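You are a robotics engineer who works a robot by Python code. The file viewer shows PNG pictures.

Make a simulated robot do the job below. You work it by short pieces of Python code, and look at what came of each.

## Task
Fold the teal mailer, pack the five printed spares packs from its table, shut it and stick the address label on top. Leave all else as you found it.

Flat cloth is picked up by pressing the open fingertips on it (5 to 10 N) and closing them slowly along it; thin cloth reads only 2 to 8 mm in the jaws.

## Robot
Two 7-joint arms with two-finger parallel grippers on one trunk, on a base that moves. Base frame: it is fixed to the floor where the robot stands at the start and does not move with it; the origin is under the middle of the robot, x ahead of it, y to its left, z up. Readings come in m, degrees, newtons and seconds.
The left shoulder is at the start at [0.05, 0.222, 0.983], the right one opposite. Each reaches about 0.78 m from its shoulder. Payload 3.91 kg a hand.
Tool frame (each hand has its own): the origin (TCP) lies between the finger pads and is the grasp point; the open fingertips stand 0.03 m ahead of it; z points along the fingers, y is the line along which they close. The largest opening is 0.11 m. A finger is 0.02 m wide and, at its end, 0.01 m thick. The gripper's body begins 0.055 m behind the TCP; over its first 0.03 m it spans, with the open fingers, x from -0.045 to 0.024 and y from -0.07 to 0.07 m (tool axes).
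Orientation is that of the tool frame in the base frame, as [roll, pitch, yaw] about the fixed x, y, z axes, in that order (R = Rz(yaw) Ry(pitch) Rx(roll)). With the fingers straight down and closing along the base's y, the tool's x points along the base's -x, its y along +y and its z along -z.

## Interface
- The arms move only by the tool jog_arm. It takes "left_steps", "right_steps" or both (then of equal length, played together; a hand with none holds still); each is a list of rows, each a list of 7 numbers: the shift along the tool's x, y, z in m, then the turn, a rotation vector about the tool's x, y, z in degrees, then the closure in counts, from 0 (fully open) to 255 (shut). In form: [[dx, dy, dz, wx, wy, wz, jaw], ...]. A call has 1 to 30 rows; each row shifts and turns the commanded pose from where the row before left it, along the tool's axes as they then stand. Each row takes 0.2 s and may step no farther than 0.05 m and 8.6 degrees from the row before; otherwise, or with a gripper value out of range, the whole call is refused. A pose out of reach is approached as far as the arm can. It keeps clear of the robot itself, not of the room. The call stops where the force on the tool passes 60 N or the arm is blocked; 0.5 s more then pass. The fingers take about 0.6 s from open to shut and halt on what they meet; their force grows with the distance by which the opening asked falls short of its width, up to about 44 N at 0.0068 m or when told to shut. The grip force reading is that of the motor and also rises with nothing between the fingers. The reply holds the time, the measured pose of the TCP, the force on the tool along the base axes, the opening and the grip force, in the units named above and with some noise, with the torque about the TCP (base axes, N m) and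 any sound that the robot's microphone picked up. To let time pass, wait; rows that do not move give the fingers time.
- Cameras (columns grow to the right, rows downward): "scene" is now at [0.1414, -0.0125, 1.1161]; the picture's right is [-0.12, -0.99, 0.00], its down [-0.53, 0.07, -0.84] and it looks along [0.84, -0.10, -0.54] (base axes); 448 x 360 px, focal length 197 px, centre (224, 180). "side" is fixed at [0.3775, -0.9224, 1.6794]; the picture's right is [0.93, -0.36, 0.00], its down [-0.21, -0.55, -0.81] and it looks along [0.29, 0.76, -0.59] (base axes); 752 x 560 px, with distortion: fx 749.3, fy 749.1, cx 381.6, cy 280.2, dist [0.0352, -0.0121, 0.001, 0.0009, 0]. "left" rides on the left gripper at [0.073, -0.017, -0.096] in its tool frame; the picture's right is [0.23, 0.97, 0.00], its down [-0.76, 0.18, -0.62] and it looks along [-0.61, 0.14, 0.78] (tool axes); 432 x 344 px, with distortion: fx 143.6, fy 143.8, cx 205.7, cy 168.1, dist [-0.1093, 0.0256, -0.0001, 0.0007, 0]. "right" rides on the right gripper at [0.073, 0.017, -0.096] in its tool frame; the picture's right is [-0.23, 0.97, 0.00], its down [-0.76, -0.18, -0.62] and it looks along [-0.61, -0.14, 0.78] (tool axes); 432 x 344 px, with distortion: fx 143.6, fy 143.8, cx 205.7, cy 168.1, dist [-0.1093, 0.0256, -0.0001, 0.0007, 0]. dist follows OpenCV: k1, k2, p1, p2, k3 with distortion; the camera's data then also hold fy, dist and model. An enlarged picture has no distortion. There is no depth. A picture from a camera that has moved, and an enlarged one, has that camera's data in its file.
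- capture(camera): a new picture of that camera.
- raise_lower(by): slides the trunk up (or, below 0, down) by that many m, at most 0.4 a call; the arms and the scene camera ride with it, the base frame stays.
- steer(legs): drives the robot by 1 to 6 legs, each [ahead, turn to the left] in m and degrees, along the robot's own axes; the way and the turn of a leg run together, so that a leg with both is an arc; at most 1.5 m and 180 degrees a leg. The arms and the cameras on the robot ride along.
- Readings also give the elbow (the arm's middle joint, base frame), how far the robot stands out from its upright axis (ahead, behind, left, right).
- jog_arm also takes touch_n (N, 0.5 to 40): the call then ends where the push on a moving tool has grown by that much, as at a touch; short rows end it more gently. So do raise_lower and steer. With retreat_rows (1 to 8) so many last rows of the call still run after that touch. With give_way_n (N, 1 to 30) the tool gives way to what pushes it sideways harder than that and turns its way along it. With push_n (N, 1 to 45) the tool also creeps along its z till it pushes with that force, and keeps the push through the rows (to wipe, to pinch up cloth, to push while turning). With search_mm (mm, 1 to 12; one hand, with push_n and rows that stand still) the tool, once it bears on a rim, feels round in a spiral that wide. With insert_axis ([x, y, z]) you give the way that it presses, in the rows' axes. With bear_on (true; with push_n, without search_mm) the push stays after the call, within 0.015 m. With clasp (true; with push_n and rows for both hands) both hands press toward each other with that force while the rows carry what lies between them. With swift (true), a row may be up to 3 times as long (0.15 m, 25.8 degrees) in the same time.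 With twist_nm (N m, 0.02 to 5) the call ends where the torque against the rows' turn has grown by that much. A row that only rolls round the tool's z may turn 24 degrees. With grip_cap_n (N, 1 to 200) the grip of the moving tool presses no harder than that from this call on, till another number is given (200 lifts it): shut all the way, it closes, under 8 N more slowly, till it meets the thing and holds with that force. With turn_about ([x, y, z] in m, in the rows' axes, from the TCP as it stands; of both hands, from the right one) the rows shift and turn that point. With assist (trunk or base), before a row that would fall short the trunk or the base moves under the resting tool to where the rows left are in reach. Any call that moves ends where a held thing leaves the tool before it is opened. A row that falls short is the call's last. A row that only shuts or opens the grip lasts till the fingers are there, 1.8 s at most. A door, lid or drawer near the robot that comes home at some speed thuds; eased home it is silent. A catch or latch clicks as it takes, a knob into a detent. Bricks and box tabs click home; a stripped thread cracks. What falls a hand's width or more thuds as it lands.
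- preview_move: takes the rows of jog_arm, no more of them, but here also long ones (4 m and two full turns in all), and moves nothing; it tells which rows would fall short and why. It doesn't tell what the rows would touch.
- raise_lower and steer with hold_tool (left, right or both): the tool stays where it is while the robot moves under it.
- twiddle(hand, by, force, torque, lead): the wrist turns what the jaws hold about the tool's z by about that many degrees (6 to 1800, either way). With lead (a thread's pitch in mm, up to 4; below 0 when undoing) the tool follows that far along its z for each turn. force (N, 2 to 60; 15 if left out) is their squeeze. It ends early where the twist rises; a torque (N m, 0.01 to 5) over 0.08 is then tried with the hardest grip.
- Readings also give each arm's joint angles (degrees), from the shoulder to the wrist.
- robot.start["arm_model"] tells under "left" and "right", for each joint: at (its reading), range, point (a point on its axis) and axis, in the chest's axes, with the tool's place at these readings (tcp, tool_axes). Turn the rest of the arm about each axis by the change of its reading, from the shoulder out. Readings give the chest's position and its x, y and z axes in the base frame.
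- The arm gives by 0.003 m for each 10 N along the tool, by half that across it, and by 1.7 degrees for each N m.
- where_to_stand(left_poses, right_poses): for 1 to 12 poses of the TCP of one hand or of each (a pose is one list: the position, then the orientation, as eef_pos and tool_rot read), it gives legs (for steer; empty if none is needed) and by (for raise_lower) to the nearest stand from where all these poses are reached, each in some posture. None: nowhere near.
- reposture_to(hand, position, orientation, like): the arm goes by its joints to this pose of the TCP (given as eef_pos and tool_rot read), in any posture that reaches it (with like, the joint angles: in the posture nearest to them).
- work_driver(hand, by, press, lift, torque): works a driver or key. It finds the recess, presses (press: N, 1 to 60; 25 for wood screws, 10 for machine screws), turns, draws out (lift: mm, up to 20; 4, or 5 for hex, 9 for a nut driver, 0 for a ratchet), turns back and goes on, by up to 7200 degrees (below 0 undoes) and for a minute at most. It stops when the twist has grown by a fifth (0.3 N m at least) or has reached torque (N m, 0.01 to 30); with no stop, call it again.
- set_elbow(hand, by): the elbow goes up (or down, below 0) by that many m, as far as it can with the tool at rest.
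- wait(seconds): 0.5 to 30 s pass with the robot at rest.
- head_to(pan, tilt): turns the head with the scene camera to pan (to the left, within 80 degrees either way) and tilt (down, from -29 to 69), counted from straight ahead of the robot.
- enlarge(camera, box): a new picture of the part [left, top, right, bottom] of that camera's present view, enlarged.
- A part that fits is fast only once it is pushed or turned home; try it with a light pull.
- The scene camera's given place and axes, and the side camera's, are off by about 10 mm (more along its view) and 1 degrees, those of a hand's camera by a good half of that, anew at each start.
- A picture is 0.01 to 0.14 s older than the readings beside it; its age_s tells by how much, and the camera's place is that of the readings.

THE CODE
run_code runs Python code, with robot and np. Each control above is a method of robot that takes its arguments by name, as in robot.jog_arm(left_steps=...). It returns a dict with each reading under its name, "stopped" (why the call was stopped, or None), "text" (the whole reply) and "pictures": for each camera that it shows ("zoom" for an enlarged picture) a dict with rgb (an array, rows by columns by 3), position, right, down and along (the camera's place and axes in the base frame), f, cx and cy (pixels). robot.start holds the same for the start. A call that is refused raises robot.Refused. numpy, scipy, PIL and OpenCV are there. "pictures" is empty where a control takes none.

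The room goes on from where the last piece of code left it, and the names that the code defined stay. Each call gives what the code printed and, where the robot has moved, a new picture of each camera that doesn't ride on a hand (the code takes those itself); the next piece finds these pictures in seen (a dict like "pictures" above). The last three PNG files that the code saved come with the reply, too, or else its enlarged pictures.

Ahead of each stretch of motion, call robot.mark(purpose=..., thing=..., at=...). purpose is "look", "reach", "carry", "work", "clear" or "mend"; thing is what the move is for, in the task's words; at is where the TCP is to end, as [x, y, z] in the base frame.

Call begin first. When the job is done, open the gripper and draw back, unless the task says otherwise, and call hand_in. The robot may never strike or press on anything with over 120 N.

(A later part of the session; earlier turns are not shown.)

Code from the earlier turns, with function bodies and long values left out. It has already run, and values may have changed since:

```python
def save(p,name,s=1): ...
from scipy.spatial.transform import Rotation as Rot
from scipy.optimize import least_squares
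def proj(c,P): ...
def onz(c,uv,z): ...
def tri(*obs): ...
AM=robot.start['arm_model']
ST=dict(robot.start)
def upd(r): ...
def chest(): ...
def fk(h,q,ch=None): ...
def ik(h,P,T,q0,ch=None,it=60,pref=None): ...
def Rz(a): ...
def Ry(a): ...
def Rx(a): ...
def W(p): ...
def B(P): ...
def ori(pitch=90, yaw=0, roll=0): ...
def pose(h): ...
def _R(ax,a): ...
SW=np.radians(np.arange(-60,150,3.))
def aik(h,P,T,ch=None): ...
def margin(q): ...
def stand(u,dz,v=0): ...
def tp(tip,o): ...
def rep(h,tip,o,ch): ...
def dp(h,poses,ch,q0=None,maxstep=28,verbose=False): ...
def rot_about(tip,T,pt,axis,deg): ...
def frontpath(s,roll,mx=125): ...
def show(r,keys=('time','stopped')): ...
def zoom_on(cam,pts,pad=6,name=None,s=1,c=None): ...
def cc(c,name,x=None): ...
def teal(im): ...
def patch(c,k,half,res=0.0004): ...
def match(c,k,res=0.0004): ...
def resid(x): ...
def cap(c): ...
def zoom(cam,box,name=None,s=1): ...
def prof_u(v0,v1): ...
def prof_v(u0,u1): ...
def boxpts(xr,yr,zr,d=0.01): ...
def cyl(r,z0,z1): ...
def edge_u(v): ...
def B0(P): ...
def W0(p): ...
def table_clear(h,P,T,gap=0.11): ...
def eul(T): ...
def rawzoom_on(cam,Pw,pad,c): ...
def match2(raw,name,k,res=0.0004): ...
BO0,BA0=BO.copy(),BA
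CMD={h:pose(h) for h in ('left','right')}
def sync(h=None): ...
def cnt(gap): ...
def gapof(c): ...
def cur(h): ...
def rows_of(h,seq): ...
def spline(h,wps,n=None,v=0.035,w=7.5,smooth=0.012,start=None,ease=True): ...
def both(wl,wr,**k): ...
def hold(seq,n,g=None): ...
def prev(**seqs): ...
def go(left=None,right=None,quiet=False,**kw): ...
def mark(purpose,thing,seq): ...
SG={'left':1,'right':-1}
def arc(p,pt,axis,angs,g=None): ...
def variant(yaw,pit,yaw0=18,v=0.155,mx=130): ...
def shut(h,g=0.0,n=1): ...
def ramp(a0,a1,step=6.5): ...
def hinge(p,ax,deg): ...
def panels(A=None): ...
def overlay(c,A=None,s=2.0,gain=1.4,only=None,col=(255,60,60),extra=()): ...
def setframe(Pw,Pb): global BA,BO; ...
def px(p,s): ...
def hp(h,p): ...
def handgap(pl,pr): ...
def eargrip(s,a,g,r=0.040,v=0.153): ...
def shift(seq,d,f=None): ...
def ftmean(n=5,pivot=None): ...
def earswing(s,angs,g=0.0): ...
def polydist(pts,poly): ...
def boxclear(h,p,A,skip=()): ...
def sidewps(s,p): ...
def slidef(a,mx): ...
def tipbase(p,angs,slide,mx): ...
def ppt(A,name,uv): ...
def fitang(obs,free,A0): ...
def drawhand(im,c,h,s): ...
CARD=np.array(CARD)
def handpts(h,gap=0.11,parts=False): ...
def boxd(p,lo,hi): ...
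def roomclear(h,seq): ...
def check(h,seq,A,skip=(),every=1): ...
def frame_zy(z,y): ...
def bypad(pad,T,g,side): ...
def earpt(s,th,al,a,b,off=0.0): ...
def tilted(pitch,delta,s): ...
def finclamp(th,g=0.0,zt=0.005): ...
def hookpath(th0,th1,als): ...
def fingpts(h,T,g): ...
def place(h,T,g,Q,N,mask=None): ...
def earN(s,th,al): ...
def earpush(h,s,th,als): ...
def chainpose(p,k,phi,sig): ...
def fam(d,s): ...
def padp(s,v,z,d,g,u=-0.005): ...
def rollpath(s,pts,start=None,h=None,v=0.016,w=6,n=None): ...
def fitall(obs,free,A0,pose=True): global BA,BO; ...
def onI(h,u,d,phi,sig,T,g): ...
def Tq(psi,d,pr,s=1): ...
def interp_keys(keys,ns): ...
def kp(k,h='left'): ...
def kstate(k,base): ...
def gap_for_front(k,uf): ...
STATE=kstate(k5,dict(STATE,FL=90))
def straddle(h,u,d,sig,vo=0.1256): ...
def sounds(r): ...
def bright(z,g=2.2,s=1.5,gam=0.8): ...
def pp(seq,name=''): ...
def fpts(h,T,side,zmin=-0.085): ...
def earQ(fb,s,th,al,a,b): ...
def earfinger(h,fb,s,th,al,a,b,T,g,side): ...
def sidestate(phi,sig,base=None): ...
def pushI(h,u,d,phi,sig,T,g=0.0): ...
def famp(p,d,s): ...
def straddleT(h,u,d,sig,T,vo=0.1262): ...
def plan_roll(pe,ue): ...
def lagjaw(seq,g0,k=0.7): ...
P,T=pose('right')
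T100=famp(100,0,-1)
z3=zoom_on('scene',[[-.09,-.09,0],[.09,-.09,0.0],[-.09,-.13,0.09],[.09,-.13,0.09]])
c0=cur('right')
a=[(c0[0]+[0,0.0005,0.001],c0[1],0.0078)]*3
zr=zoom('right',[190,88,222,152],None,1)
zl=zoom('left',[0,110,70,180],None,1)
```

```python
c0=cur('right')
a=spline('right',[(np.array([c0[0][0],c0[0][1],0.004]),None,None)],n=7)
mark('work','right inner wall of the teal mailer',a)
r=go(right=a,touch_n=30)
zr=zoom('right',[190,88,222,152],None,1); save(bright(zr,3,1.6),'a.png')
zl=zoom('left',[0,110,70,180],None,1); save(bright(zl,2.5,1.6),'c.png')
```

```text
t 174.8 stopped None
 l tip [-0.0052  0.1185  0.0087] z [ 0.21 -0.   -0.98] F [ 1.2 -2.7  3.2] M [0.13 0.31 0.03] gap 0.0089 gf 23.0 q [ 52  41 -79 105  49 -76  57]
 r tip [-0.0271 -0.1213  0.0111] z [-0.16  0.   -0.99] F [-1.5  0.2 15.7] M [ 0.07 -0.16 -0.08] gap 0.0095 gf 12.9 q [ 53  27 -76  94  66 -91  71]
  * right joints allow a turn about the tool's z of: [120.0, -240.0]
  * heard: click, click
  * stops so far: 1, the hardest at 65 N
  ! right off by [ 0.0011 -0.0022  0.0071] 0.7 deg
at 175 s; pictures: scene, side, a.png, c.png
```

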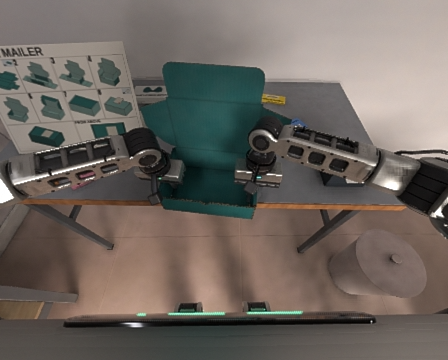

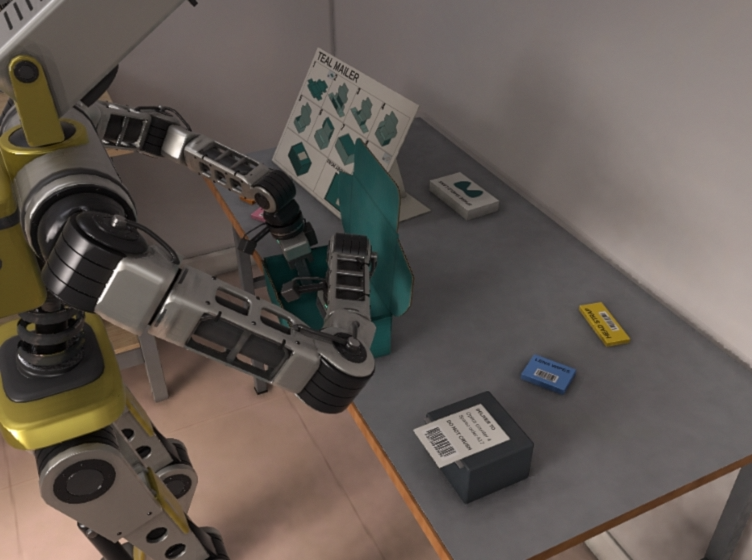

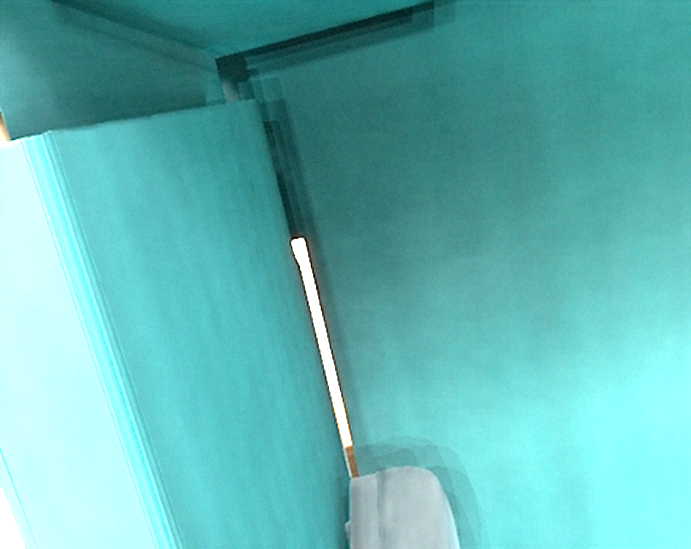

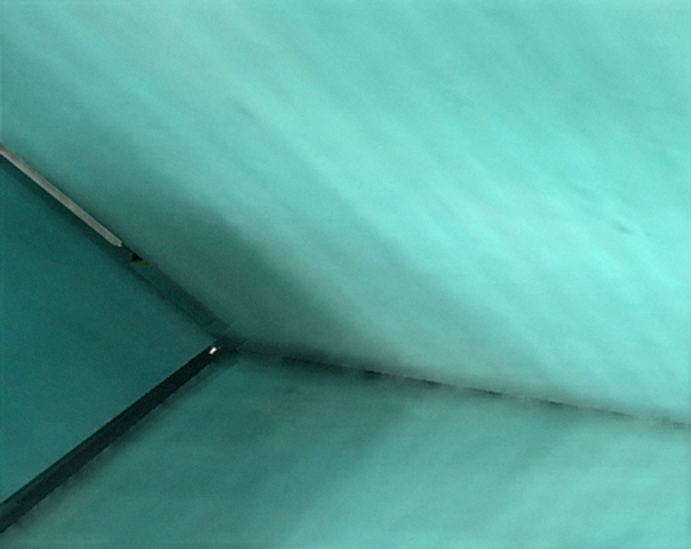

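```python
STATE.update(OR=90,SR=90,IR=90,BR=90,FR=90)
zw=zoom('side',[415,160,515,234],None,1); save(bright(zw,1.3,1.5,1),'a.png')
zy=zoom('side',[510,295,645,400],None,1); save(bright(zy,1.3,1.5,1),'b.png')
zc=zoom('side',[260,35,520,235],None,1); save(bright(zc,1.3,1.5,1),'c.png')
```

```text
at 175 s; pictures: a.png, b.png, c.png
```

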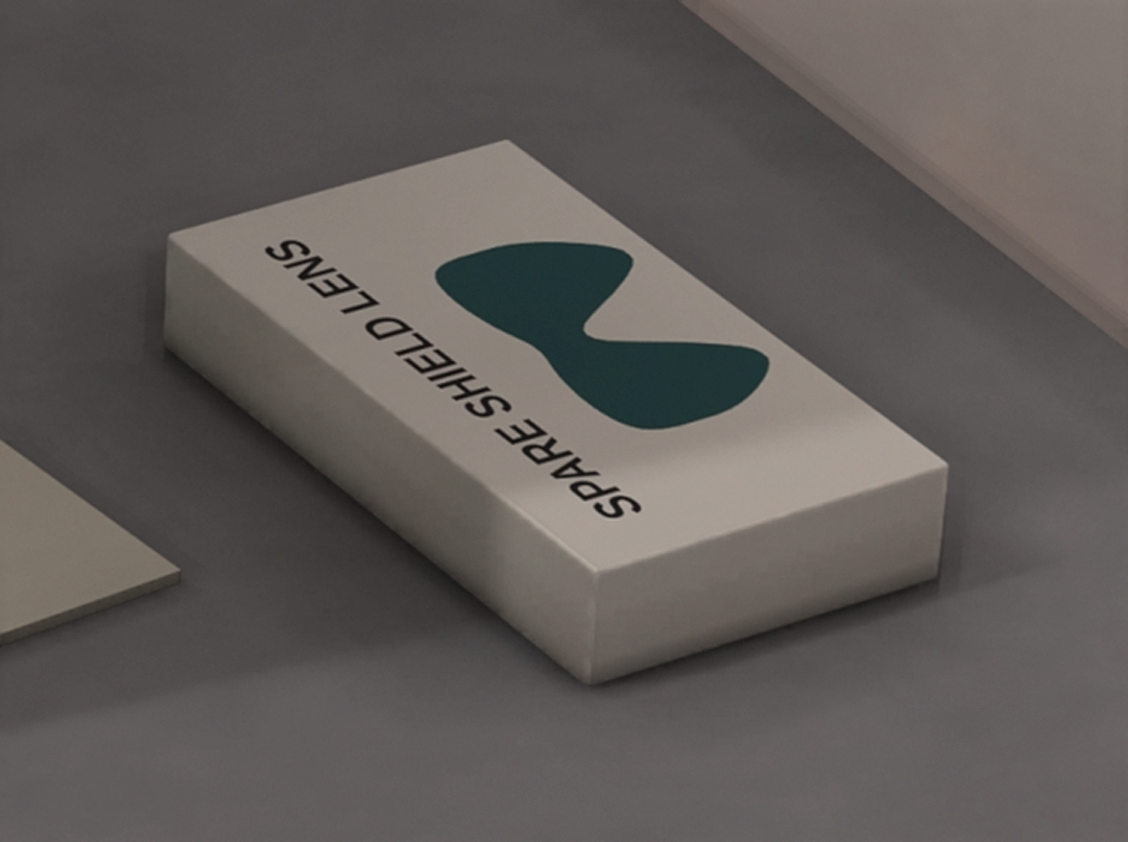

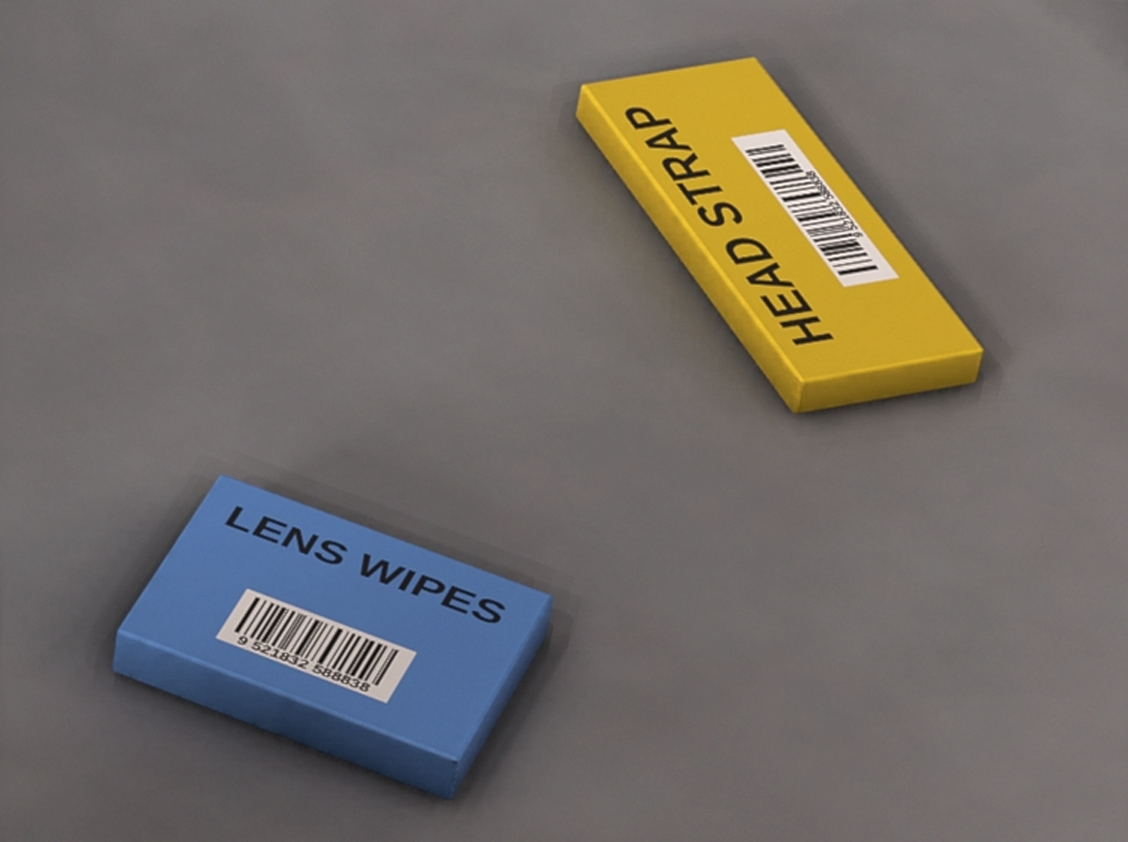

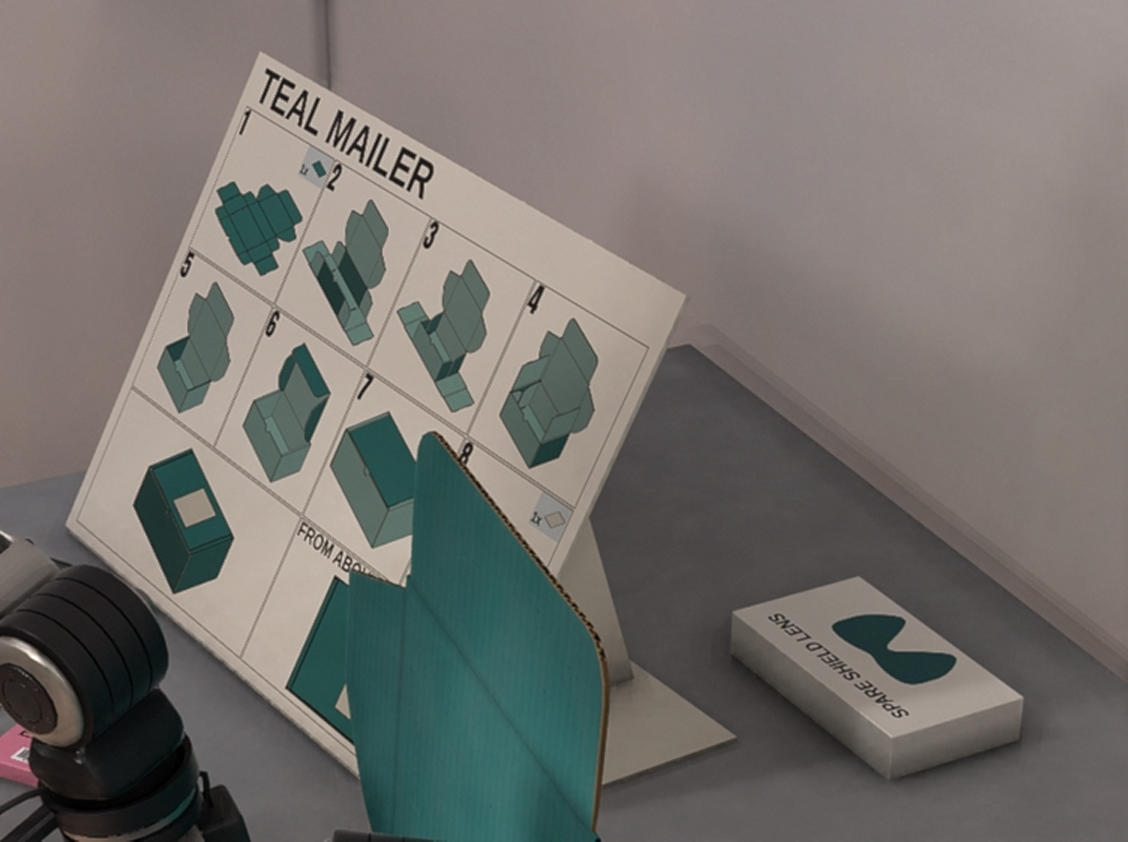

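```python
def packpts(x,top=True):
    cu,cv,a,l,w,h=x; c=np.array([[l/2,w/2],[l/2,-w/2],[-l/2,-w/2],[-l/2,w/2]])@Rz(a)[:2,:2].T+[cu,cv]
    return np.c_[c,np.full(4,h if top else 0.)]
def fitpack(views,x0,fix=None):
    """views: (cam, scale, top corner pixels, bottom corner pixels); corners matched by nearness; result in B0"""
    def f(x):
        x=np.array(x); 
        if fix: 
            for k,v in fix.items(): x[k]=v
        res=[]
        for c,s,tops,bots in views:
            for top,pts in ((True,tops),(False,bots)):
                uv=proj(c,W0(packpts(x,top)))
                for p in pts:
                    d=uv-px(p,s); res+=list(d[np.argmin(np.linalg.norm(d,axis=1))]*1000/c['f'])
        f.x=x; return np.array(res)
    so=least_squares(f,x0,x_scale=[.001,.001,1,.001,.001,.001]); f(so.x); print(f.x.round(4),'res mrad',np.abs(so.fun).max().round(2)); return f.x
def guess(c,s,tops,h):
    P=np.array([B0(onz(c,px(p,s),BO0[2]+h)) for p in tops]); e1=P[1]-P[0];e2=P[2]-P[1]
    if np.linalg.norm(e1)<np.linalg.norm(e2): e1,e2=e2,e1
    return [P[:,0].mean(),P[:,1].mean(),np.degrees(np.arctan2(e1[1],e1[0]))%180,np.linalg.norm(e1),np.linalg.norm(e2),h]
PK={}
tw=[(168,236),(509,139),(948,465),(597,574)]; PK['white']=fitpack([(zw,1.5,tw,[(164,349),(592,686),(939,577)])],guess(zw,1.5,tw,.03))
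ty=[(582,85),(755,57),(984,349),(803,382)]; PK['yellow']=fitpack([(zy,1.5,ty,[(576,113),(795,413),(977,380)])],guess(zy,1.5,ty,.013))
tb=[(221,475),(552,596),(459,762),(118,631)]; PK['blue']=fitpack([(zy,1.5,tb,[(113,670),(452,800)])],guess(zy,1.5,tb,.015))
print('card foot corner',B0(onz(zw,px((180,583),1.5),BO0[2])),'table back edge',B0(onz(zw,px((681,0),1.5),BO0[2])),B0(onz(zw,px((1128,348),1.5),BO0[2])))
print(B0(CARD))
cl=cap('left'); save(bright(cl,1.3,2.2,1),'a.png')
zs=zoom('scene',[0,100,160,228],None,1); save(bright(zs,1.3,2.2,1),'b.png')
```

```text
[ 0.4071  0.2907 91.4187  0.1564  0.0853  0.0263] res mrad 0.32
[ 0.3839 -0.2125 75.7195  0.1092  0.0442  0.0088] res mrad 0.22
[  0.2098  -0.2729 120.9873   0.0743   0.0572   0.011 ] res mrad 0.17
card foot corner [0.3156 0.2835 0.    ] table back edge [0.5476 0.4495 0.    ] [0.5415 0.2721 0.    ]
[[0.2736 0.2784 0.2649]
 [0.1256 0.2651 0.0052]
 [0.0876 0.6869 0.0019]
 [0.2357 0.7002 0.2616]]
at 175 s; pictures: a.png, b.png
```

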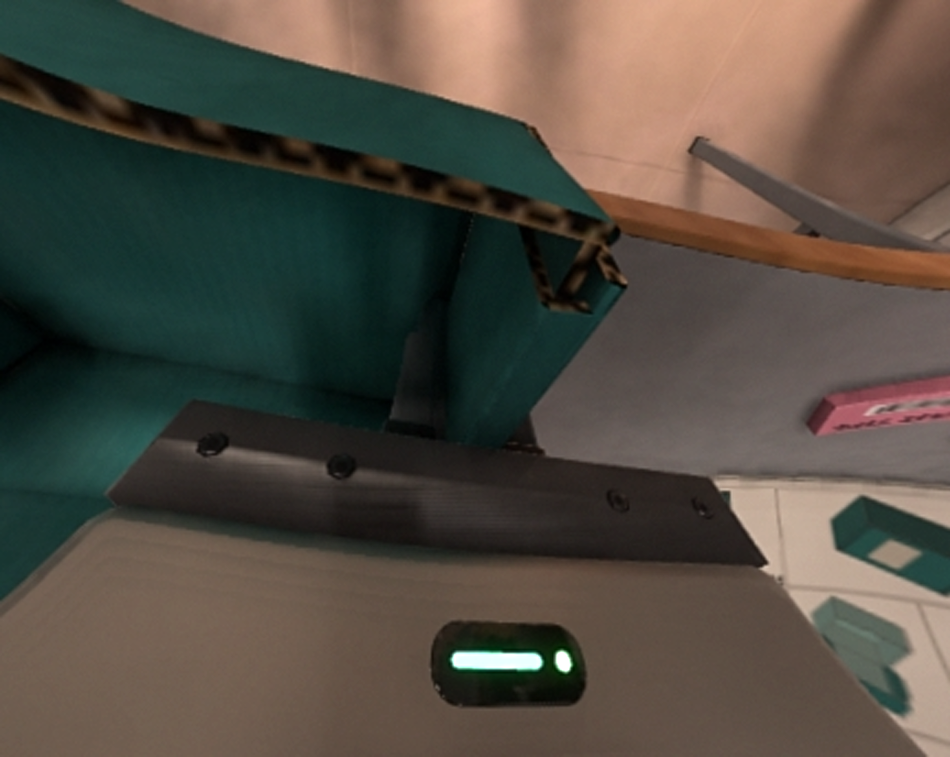

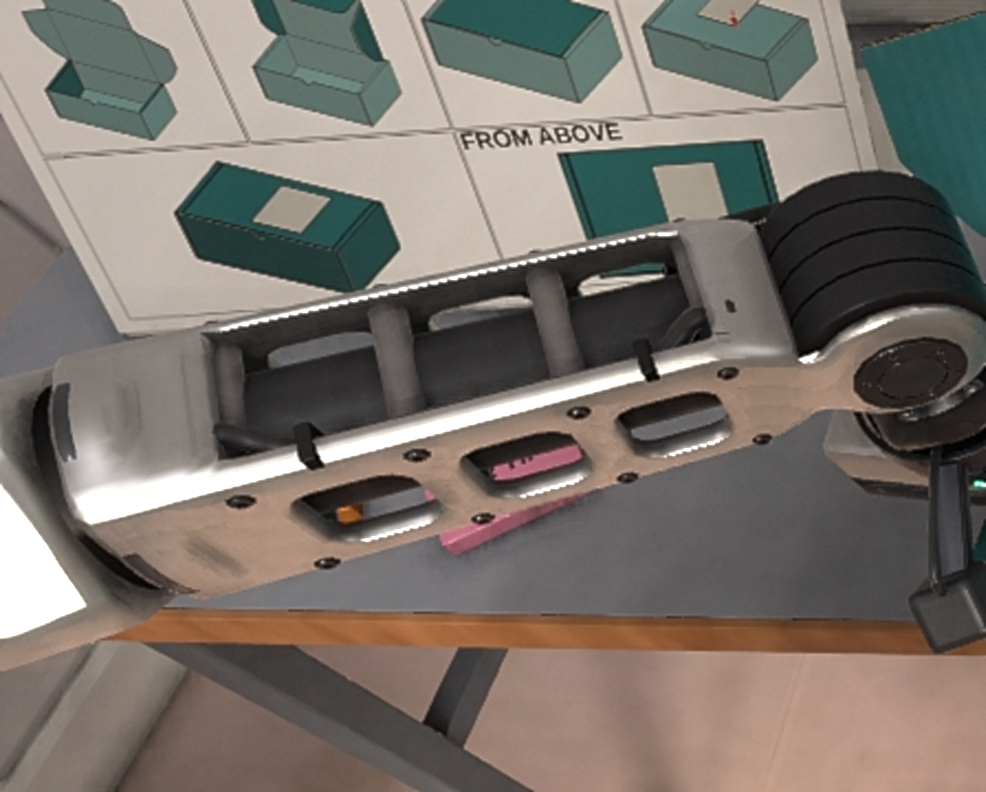

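```python
print(robot.start['stands out'], robot.start.get('trunk travel left (down, up)'))
def tp0(tip,T): Tw=Rz(BA0)@T; return W0(tip)-0.03*Tw[:,2],Tw
def plist(tip,T):
    P,Tw=tp0(tip,T); return [float(a) for a in np.r_[P,Rot.from_matrix(Tw).as_euler('xyz',degrees=True)]]
def afterlegs(legs,x=None):
    x=np.array(ST['robot x, y, heading'] if x is None else x,float)
    for d,t in legs:
        h=np.radians(x[2]); tr=np.radians(t)
        if abs(tr)<1e-6: x[:2]+=d*np.array([np.cos(h),np.sin(h)])
        else: x[:2]+=d/tr*np.array([np.sin(h+tr)-np.sin(h),np.cos(h)-np.cos(h+tr)])
        x[2]+=t
    return x
def ask(**k):
    r=robot.where_to_stand(**k)
    if r.get('legs') is None: print('  none',r['text'][:200]); return
    x=afterlegs(r['legs']); print('  legs',r['legs'],'by',r['by'],'-> B0',B0(np.r_[x[:2],0.8])[:2].round(3),'heading',round(x[2]-BA0,1))
for p in (45,60,75,90):
    print('white R pitch',p); ask(right_poses=[plist([0.407,0.25,0.006],ori(p,91,0))])
for p in (60,90):
    print('white L pitch',p); ask(left_poses=[plist([0.407,0.25,0.006],ori(p,91,0))])
print('yellow R'); ask(right_poses=[plist([0.384,-0.2125,0.002],ori(90,76,0))])
print('both R'); ask(right_poses=[plist([0.384,-0.2125,0.002],ori(80,76,0)),plist([0.407,0.25,0.006],ori(60,91,0))])
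```

```text
[0.495, 0.293, 0.337, 0.496] [-0.225, 0.257]
white R pitch 45
  legs [[0.0, 53.1], [0.375, 0.0], [0.0, 6.9]] by -0.3 -> B0 [-0.252  0.306] heading 59.2
white R pitch 60
  legs [[0.0, 53.1], [0.375, 0.0], [0.0, 6.9]] by -0.3 -> B0 [-0.252  0.306] heading 59.2
white R pitch 75
  legs [[0.0, 53.1], [0.375, 0.0], [0.0, 6.9]] by -0.3 -> B0 [-0.252  0.306] heading 59.2
white R pitch 90
  legs [[0.0, 53.1], [0.375, 0.0], [0.0, 6.9]] by -0.3 -> B0 [-0.252  0.306] heading 59.2
white L pitch 60
  legs [[0.0, 53.1], [0.375, 0.0], [0.0, -143.1]] by -0.3 -> B0 [-0.252  0.306] heading -90.7
white L pitch 90
  legs [[0.0, 53.1], [0.375, 0.0], [0.0, -113.1]] by -0.3 -> B0 [-0.252  0.306] heading -60.7
yellow R
  legs [[0.0, -45.0], [0.3182, 0.0], [0.0, 105.0]] by -0.3 -> B0 [-0.259 -0.219] heading 59.2
both R
  legs [[0.0, -45.0], [0.3182, 0.0], [0.0, 135.0]] by -0.3 -> B0 [-0.259 -0.219] heading 89.2
at 175 s; pictures: scene, side
```

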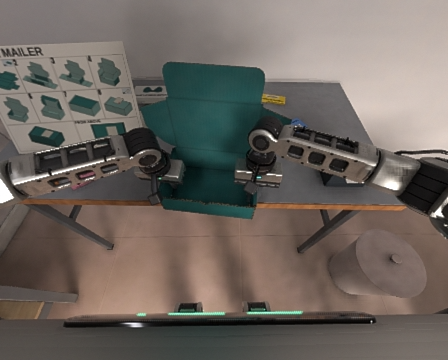

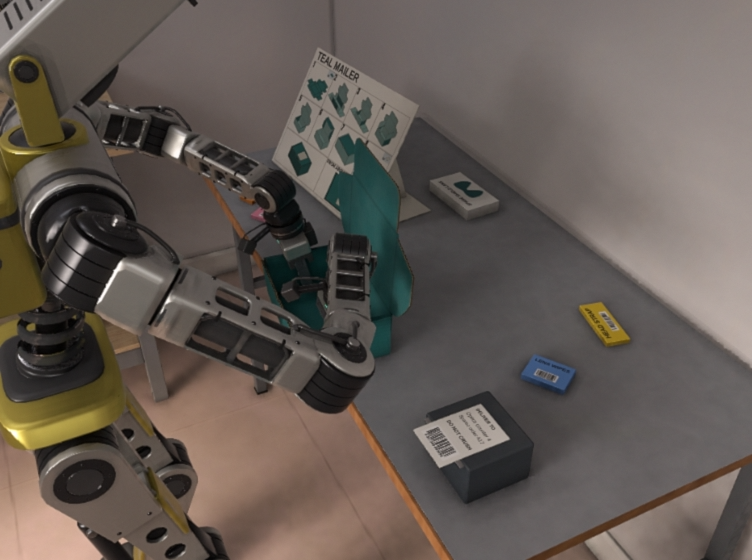

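```python
zh=zoom('side',[0,230,300,560],None,1); save(bright(zh,1.4,1.6,1),'a.png')
ax=np.array(ST['robot x, y, heading'])
cs=cap('scene')
for p in [(298,251),(112,246)]: print('foot',B0(onz(cs,p,0.0)).round(3))
sd=cap('side'); print('foot side',B0(onz(sd,(261,391),0.0)).round(3))
zl=zoom('scene',[60,190,400,340],None,1); save(bright(zl,1.2,2.2,1),'b.png')
print(AM['right']['range'],AM['left']['range'])
```

```text
foot [-0.049 -0.484 -0.8  ]
foot [-0.001  0.723 -0.8  ]
foot side [-0.007  0.725 -0.8  ]
[[-66.0, 170.0], [-23.0, 147.0], [-147.0, 147.0], [2.0, 144.0], [-164.0, 164.0], [-115.0, 115.0], [-172.0, 172.0]] [[-66.0, 170.0], [-23.0, 147.0], [-147.0, 147.0], [2.0, 144.0], [-164.0, 164.0], [-115.0, 115.0], [-172.0, 172.0]]
at 175 s; pictures: a.png, b.png
```

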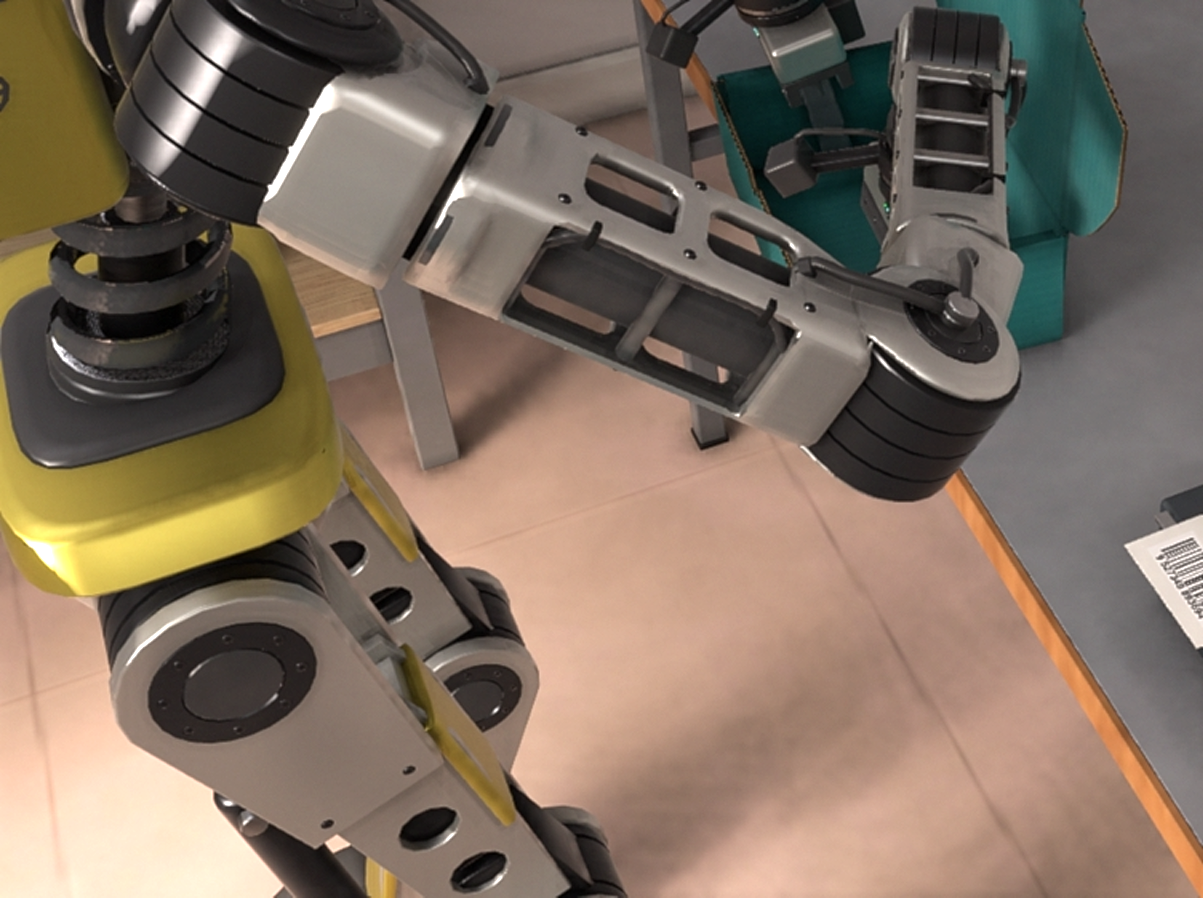

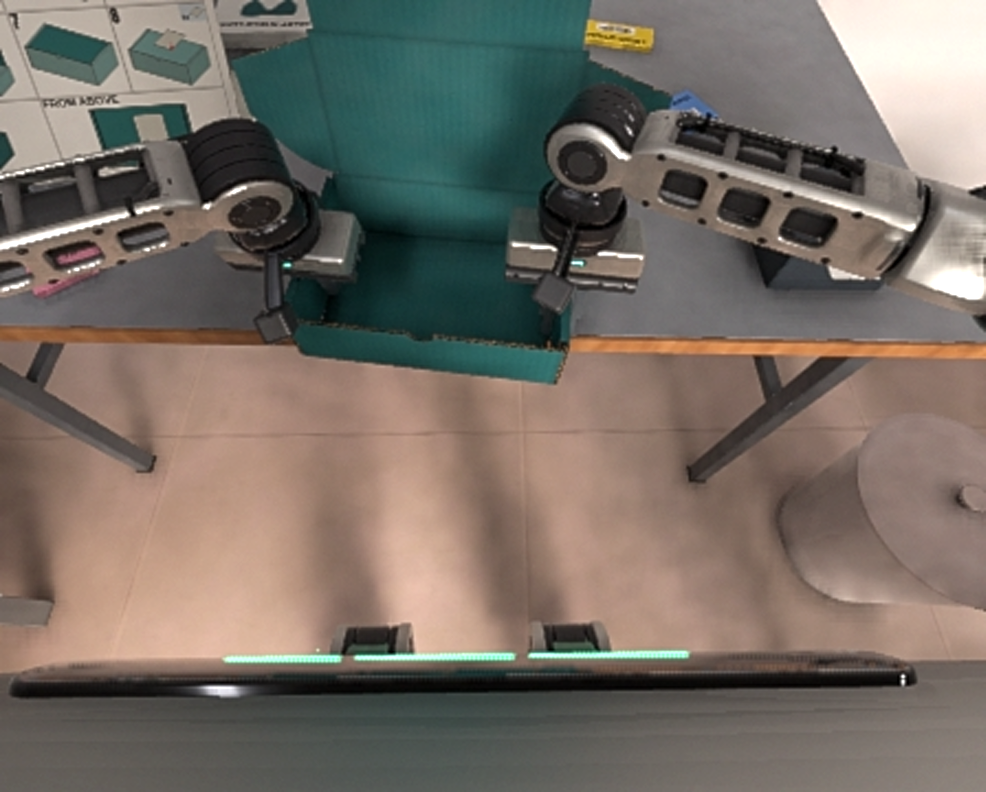

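```python
def RB(P): return Rz(-ax[2])@(np.array(P)-[ax[0],ax[1],0])
best=min(np.arange(0.5,1.1,0.002),key=lambda z:np.linalg.norm(RB(onz(zh,px((140,345),1.6),z))[:2])); print('waist z',best,RB(onz(zh,px((140,345),1.6),best)))
for n,p,dz in [('hip front right',(335,490),-0.04),('hip back right',(60,570),-0.04),('hip front left',(272,232),-0.04),('hip joint',(232,686),-0.13)]:
    print(n,RB(onz(zh,px(p,1.6),best+dz)).round(3))
for z in (0.35,0.4,0.45): print('knee',z,RB(onz(zh,px((538,680),1.6),z)).round(3),RB(onz(zh,px((625,880),1.6),z)).round(3),RB(onz(zl,px((570,622),2.2),z)).round(3))
def chest_at(u,v,hd,zc): return np.r_[W0([u,v,0])[:2],zc],Rz(BA0+hd)
def reachq(h,tip,T,ch):
    r=aik(h,*tp0(tip,T),ch)
    if r is None: return None
    q=r[0][1]; m=margin(q); i=m.argmax(); return round(float(m[i]),0),q[i].round(0).astype(int).tolist(),B0(r[1][i]).round(2).tolist()
def wd(h,tip,T,ch):
    P,Tw=tp0(tip,T); return round(float(np.linalg.norm(P-0.19*Tw[:,2]-(ch[0]+ch[1]@[0.05,SG[h]*0.2222,0]))),3)
for st in [(-0.326,0.08,55,1.21),(-0.315,0.07,50,1.21),(-0.315,0.07,50,1.15),(-0.31,0.09,55,1.18),(-0.31,0.06,45,1.15)]:
    ch=chest_at(*st); print(st,'shoulder',B0(ch[0]+ch[1]@[0.05,-0.2222,0]).round(3))
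    for n,tip,T in [('white75',[0.407,0.255,0.006],ori(75,91,0)),('white65',[0.407,0.255,0.006],ori(65,91,0)),('yellow',[0.384,-0.2125,0.002],ori(90,76,0)),('yellowB',[0.384,-0.2125,0.002],ori(80,-104,0)),('blue',[0.21,-0.273,0.002],ori(80,31,0))]:
        print('   ',n,wd('right',tip,T,ch),reachq('right',tip,T,ch))
```

```text
waist z 0.9280000000000004 [-0.0334 -0.0016  0.928 ]
hip front right [ 0.039 -0.117  0.888]
hip back right [-0.097 -0.11   0.888]
hip front left [0.051 0.122 0.888]
hip joint [-0.038 -0.141  0.798]
knee 0.35 [0.154 0.173 0.35 ] [ 0.159 -0.035  0.35 ] [ 0.15  -0.143  0.35 ]
knee 0.4 [0.149 0.13  0.4  ] [ 0.154 -0.07   0.4  ] [ 0.148 -0.135  0.4  ]
knee 0.45 [0.144 0.087 0.45 ] [ 0.148 -0.105  0.45 ] [ 0.147 -0.128  0.45 ]
(-0.326, 0.08, 55, 1.21) shoulder [-0.115 -0.006  0.41 ]
    white75 0.594 None
    white65 0.587 None
    yellow 0.572 (32.0, [-2, 60, 40, 34, 44, -83, -86], [0.11, -0.15, 0.27])
    yellowB 0.569 (34.0, [-3, 64, 20, 36, 52, -81, 105], [0.11, -0.15, 0.29])
    blue 0.452 (26.0, [-40, 23, 77, 87, 51, -89, -43], [-0.1, -0.22, 0.2])
(-0.315, 0.07, 50, 1.21) shoulder [-0.113 -0.035  0.41 ]
    white75 0.602 None
    white65 0.594 None
    yellow 0.56 (41.0, [-5, 69, 4, 43, 77, -74, -73], [0.11, -0.21, 0.31])
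    yellowB 0.559 (41.0, [8, 74, -23, 43, 79, -73, 115], [0.12, -0.19, 0.32])
    blue 0.433 (27.0, [-39, 25, 69, 93, 51, -88, -37], [-0.11, -0.25, 0.2])
(-0.315, 0.07, 50, 1.15) shoulder [-0.113 -0.035  0.35 ]
    white75 0.585 (15.0, [70, 19, 48, 17, -24, -79, -75], [0.14, 0.1, 0.27])
    white65 0.576 (28.0, [63, 17, 50, 30, -11, -84, -82], [0.13, 0.09, 0.23])
    yellow 0.543 (38.0, [-28, 77, 20, 53, 86, -77, -68], [0.1, -0.23, 0.29])
    yellowB 0.541 (46.0, [62, 88, -94, 53, 100, -69, 119], [0.13, -0.21, 0.34])
    blue 0.41 (20.0, [-46, 28, 74, 99, 59, -93, -31], [-0.11, -0.27, 0.17])
(-0.31, 0.09, 55, 1.18) shoulder [-0.099  0.004  0.38 ]
    white75 0.567 (36.0, [50, 42, -23, 38, 56, -79, -58], [0.16, 0.05, 0.25])
    white65 0.56 (41.0, [43, 45, -18, 43, 67, -74, -61], [0.16, 0.02, 0.24])
    yellow 0.553 (34.0, [-32, 66, 39, 47, 72, -80, -76], [0.1, -0.19, 0.28])
    yellowB 0.548 (35.0, [-30, 70, 29, 50, 69, -80, 112], [0.11, -0.18, 0.29])
    blue 0.436 (22.0, [-44, 22, 80, 92, 55, -92, -42], [-0.1, -0.22, 0.18])
(-0.31, 0.06, 45, 1.15) shoulder [-0.118 -0.062  0.35 ]
    white75 0.601 None
    white65 0.59 None
    yellow 0.539 (48.0, [64, 86, -92, 54, 105, -67, -65], [0.12, -0.24, 0.33])
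    yellowB 0.54 (43.0, [69, 82, -96, 54, 94, -72, 122], [0.13, -0.23, 0.33])
    blue 0.397 (22.0, [-44, 33, 66, 103, 59, -93, -26], [-0.11, -0.3, 0.17])
at 175 s; pictures: none, as the robot has not moved
```

```python
z3=zoom_on('scene',[[-.12,.2,0],[.1,.2,0.1],[-.12,-.25,0],[.1,-.25,0]]); save(overlay(z3,STATE,2.4,1.6),'b.png')
zp=zoom('scene',[50,160,110,208],None,1); save(bright(zp,1.3,2,1),'a.png')
for p in [(452,553),(440,535),(588,497),(583,455)]: print(B0(onz(zs,px(p,2.2),BO0[2]+0.005)).round(3))
def drive_ch(t,d=0.205,th=55.75,zc=1.21):
    x=afterlegs([[d*t,th*t]]); return np.r_[x[:2],zc],Rz(x[2])
print(B0(drive_ch(1)[0]))
for tip,o in [([0.12,-0.15,0.13],(65,45,0)),([0.14,-0.12,0.13],(65,40,0)),([0.16,-0.14,0.12],(55,30,0)),([0.15,-0.1,0.15],(70,60,0))]:
    print(tip,o)
    for t in (0,0.5,1): print('   ',wd('right',tip,ori(*o),drive_ch(t)),reachq('right',tip,ori(*o),drive_ch(t)))
print('L')
for t in (0,0.5,1): print('   ',wd('left',[-0.013,0.355,0.01],ori(77,0,0),drive_ch(t)),reachq('left',[-0.013,0.355,0.01],ori(77,0,0),drive_ch(t)))
```

```text
[-0.056  0.446  0.005]
[-0.046  0.456  0.005]
[-0.025  0.392  0.005]
[0.001 0.403 0.005]
[-0.3055  0.0986  0.4102]
[0.12, -0.15, 0.13] (65, 45, 0)
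    0.495 (57.0, [80, 35, -90, 73, 88, -58, -9], [-0.18, -0.37, 0.37])
    0.31 (20.0, [-14, 44, 28, 124, 58, -93, -9], [-0.17, -0.35, 0.21])
    0.284 (14.0, [-48, 0, 92, 130, 75, -99, -43], [-0.21, -0.18, 0.21])
[0.14, -0.12, 0.13] (65, 40, 0)
    0.51 (51.0, [81, 28, -90, 67, 85, -58, -2], [-0.17, -0.34, 0.37])
    0.318 (22.0, [-7, 47, 17, 122, 54, -91, 2], [-0.14, -0.34, 0.21])
    0.265 (10.0, [-39, 2, 89, 134, 66, -104, -34], [-0.18, -0.16, 0.18])
[0.16, -0.14, 0.12] (55, 30, 0)
    0.497 (56.0, [76, 33, -88, 72, 74, -46, 12], [-0.18, -0.36, 0.35])
    0.313 (21.0, [-5, 23, 29, 123, 37, -93, -11], [-0.18, -0.26, 0.14])
    0.282 (14.0, [-29, -3, 96, 130, 63, -99, -39], [-0.18, -0.11, 0.15])
[0.15, -0.1, 0.15] (70, 60, 0)
    0.551 (41.0, [85, 18, -91, 48, 99, -68, -33], [-0.15, -0.29, 0.38])
    0.353 (30.0, [7, 68, -3, 114, 75, -83, -9], [-0.08, -0.37, 0.3])
    0.278 (13.0, [-52, 15, 84, 131, 78, -101, -38], [-0.14, -0.23, 0.24])
L
    0.429 (50.0, [44, 62, -64, 94, 61, -65, 34], [-0.31, 0.48, 0.3])
    0.432 (51.0, [69, 35, -96, 93, 62, -63, 38], [-0.3, 0.5, 0.31])
    0.447 (29.0, [59, 6, -91, 89, 52, -75, 31], [-0.32, 0.48, 0.26])
at 175 s; pictures: b.png, a.png
```

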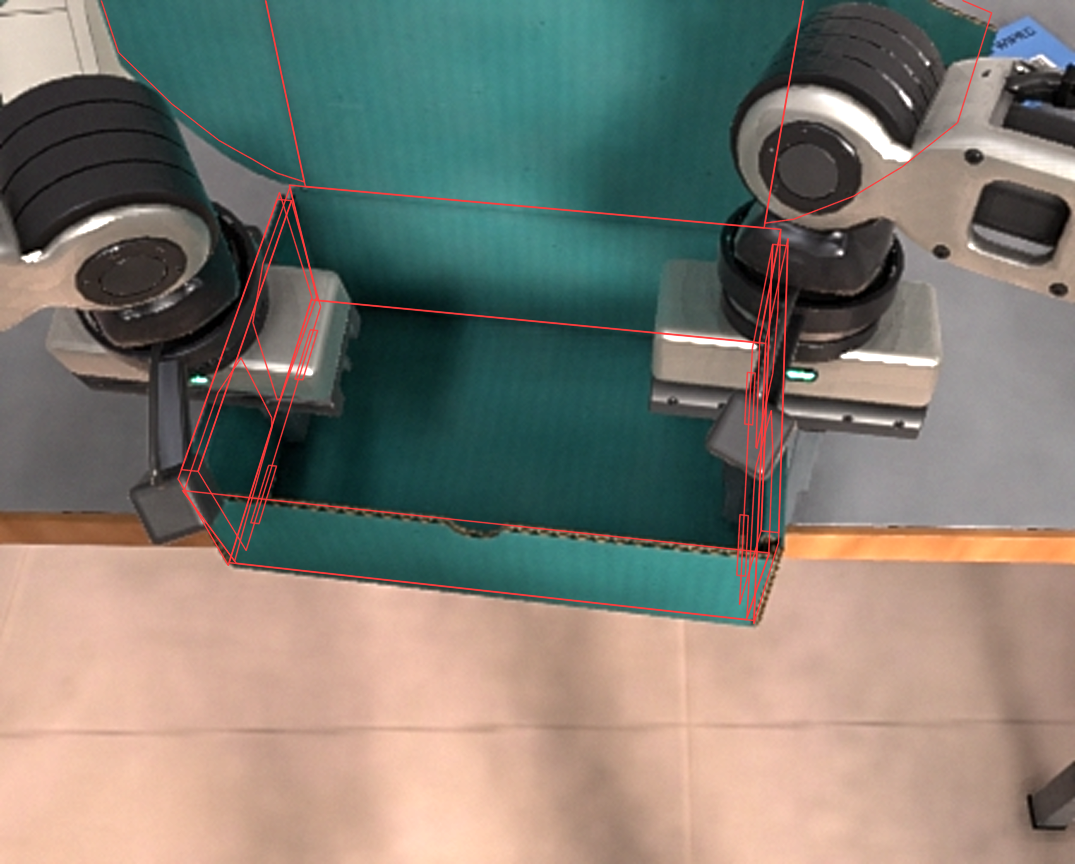

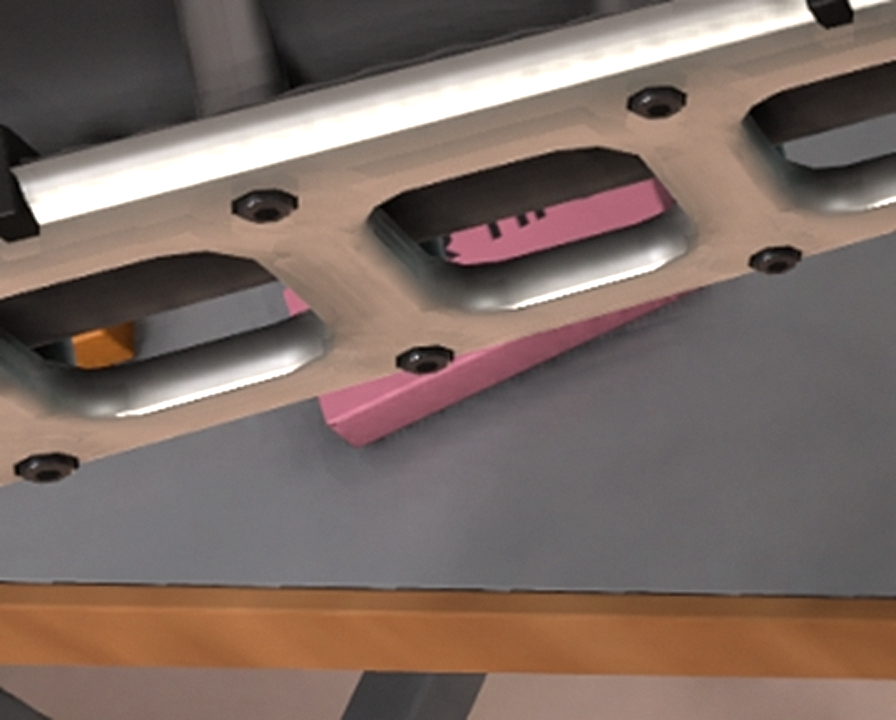

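```python
LEGS=[[0.06,0.0],[0.138,57.0]]
def legs_ch(t,zc=1.21):
    x=afterlegs([LEGS[0],[LEGS[1][0]*t,LEGS[1][1]*t]]); return np.r_[x[:2],zc],Rz(x[2])
che=legs_ch(1); print('axis',B0(che[0]).round(3),'S',B0(che[0]+che[1]@[0.05,-0.2222,0]).round(3))
for tip,o in [([0.2,-0.17,0.12],(50,35,0)),([0.19,-0.2,0.13],(55,45,0)),([0.17,-0.2,0.14],(60,55,0))]:
    print(tip,o); print('   ',wd('right',tip,ori(*o),chest()),reachq('right',tip,ori(*o),chest()))
    for t in (0,0.5,1): print('   ',wd('right',tip,ori(*o),legs_ch(t)),reachq('right',tip,ori(*o),legs_ch(t)))
def box0(bp,A=None):
    Rb=Rz(bp[2]); return {n:p@Rb.T+[bp[0],bp[1],0] for n,p in panels(A or STATE).items() if n[0]!='_'}
def armpts(h,elb,tip,T,ch):
    S=B0(ch[0]+ch[1]@[0.05,SG[h]*0.2222,0]); w=np.array(tip)-0.22*T[:,2]
    return np.r_[np.linspace(S,elb,12),np.linspace(elb,w,12)]
PARK=(-0.005,0.225,15)
for n,tip,T in [('white',[0.407,0.262,0.006],ori(78,91,0)),('white up',[0.407,0.25,0.06],ori(78,91,0)),('yellow',[0.384,-0.2125,0.002],ori(78,76,0))]:
    print(n,wd('right',tip,T,che)); r=aik('right',*tp0(tip,T),che)
    for i in range(0,len(SW),max(1,len(SW)//12)):
        m=margin(r[0][1])[i]
        if m>8:
            q=armpts('right',B0(r[1][i]),tip,T,che); print('   sw',round(np.degrees(SW[i])),'m',round(m),'elb',B0(r[1][i]).round(2),'box',round(min(polydist(q,p).min() for p in box0(PARK).values()),3),'card',round(polydist(q,B0(CARD)).min(),3))
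```

```text
axis [-0.304  0.07   0.41 ] S [-0.091 -0.012  0.41 ]
[0.2, -0.17, 0.12] (50, 35, 0)
    0.532 (55.0, [76, 32, -89, 58, 93, -39, -14], [-0.18, -0.36, 0.35])
    0.475 (64.0, [64, 42, -73, 80, 71, -46, 0], [-0.16, -0.4, 0.31])
    0.331 (25.0, [-6, 22, 38, 119, 45, -89, -24], [-0.16, -0.26, 0.14])
    0.32 (22.0, [-32, 1, 94, 122, 68, -93, -44], [-0.16, -0.16, 0.16])
[0.19, -0.2, 0.13] (55, 45, 0)
    0.548 (48.0, [62, 26, -45, 50, 71, -67, -36], [-0.18, -0.33, 0.29])
    0.491 (64.0, [72, 44, -81, 74, 91, -51, -21], [-0.16, -0.41, 0.34])
    0.352 (30.0, [-17, 40, 39, 114, 64, -85, -25], [-0.16, -0.35, 0.2])
    0.351 (21.0, [-45, 7, 93, 114, 79, -93, -50], [-0.16, -0.22, 0.21])
[0.17, -0.2, 0.14] (60, 55, 0)
    0.55 (47.0, [72, 29, -65, 49, 88, -68, -44], [-0.18, -0.35, 0.33])
    0.493 (58.0, [78, 44, -85, 74, 98, -57, -31], [-0.15, -0.41, 0.36])
    0.353 (30.0, [-25, 51, 39, 114, 74, -84, -29], [-0.15, -0.39, 0.24])
    0.35 (15.0, [-48, 10, 94, 115, 82, -100, -56], [-0.15, -0.23, 0.22])
white 0.58
   sw -60 m 23 elb [0.14 0.12 0.28] box 0.028 card 0.104
   sw -45 m 23 elb [0.14 0.11 0.28] box 0.038 card 0.108
   sw -30 m 23 elb [0.15 0.1  0.27] box 0.049 card 0.112
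   sw -15 m 23 elb [0.15 0.09 0.27] box 0.059 card 0.116
   sw 0 m 23 elb [0.16 0.08 0.28] box 0.066 card 0.12
   sw 15 m 23 elb [0.16 0.07 0.28] box 0.075 card 0.123
   sw 30 m 23 elb [0.17 0.07 0.29] box 0.086 card 0.125
   sw 45 m 23 elb [0.17 0.06 0.3 ] box 0.094 card 0.126
   sw 60 m 23 elb [0.18 0.06 0.31] box 0.097 card 0.126
   sw 75 m 23 elb [0.18 0.07 0.32] box 0.099 card 0.126
   sw 90 m 23 elb [0.18 0.07 0.33] box 0.1 card 0.125
   sw 105 m 23 elb [0.18 0.08 0.34] box 0.098 card 0.123
   sw 120 m 9 elb [0.18 0.08 0.35] box 0.094 card 0.12
white up 0.56
   sw -60 m 23 elb [0.13 0.14 0.27] box 0.01 card 0.103
   sw -45 m 22 elb [0.13 0.12 0.26] box 0.03 card 0.11
   sw -30 m 22 elb [0.14 0.1  0.26] box 0.04 card 0.118
   sw -15 m 23 elb [0.15 0.08 0.26] box 0.049 card 0.125
   sw 0 m 26 elb [0.16 0.06 0.26] box 0.063 card 0.131
   sw 15 m 29 elb [0.17 0.04 0.28] box 0.082 card 0.137
   sw 30 m 34 elb [0.18 0.03 0.29] box 0.104 card 0.14
   sw 45 m 39 elb [0.19 0.02 0.31] box 0.127 card 0.143
   sw 60 m 40 elb [0.2  0.02 0.33] box 0.145 card 0.144
   sw 75 m 40 elb [0.2  0.02 0.36] box 0.15 card 0.145
   sw 90 m 35 elb [0.2  0.03 0.38] box 0.152 card 0.145
   sw 105 m 15 elb [0.2  0.04 0.4 ] box 0.151 card 0.144
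yellow 0.559
   sw -60 m 20 elb [ 0.13 -0.1   0.23] box 0.172 card 0.39
   sw -45 m 20 elb [ 0.12 -0.12  0.23] box 0.191 card 0.41
   sw -30 m 22 elb [ 0.11 -0.14  0.23] box 0.21 card 0.429
   sw -15 m 25 elb [ 0.1  -0.16  0.24] box 0.228 card 0.445
   sw 0 m 30 elb [ 0.1  -0.18  0.25] box 0.244 card 0.458
   sw 15 m 34 elb [ 0.1  -0.2   0.27] box 0.257 card 0.466
   sw 30 m 33 elb [ 0.1  -0.21  0.29] box 0.268 card 0.472
   sw 45 m 26 elb [ 0.1  -0.22  0.31] box 0.275 card 0.475
   sw 60 m 18 elb [ 0.11 -0.22  0.33] box 0.28 card 0.476
   sw 75 m 11 elb [ 0.12 -0.21  0.35] box 0.282 card 0.475
at 175 s; pictures: none, as the robot has not moved
```

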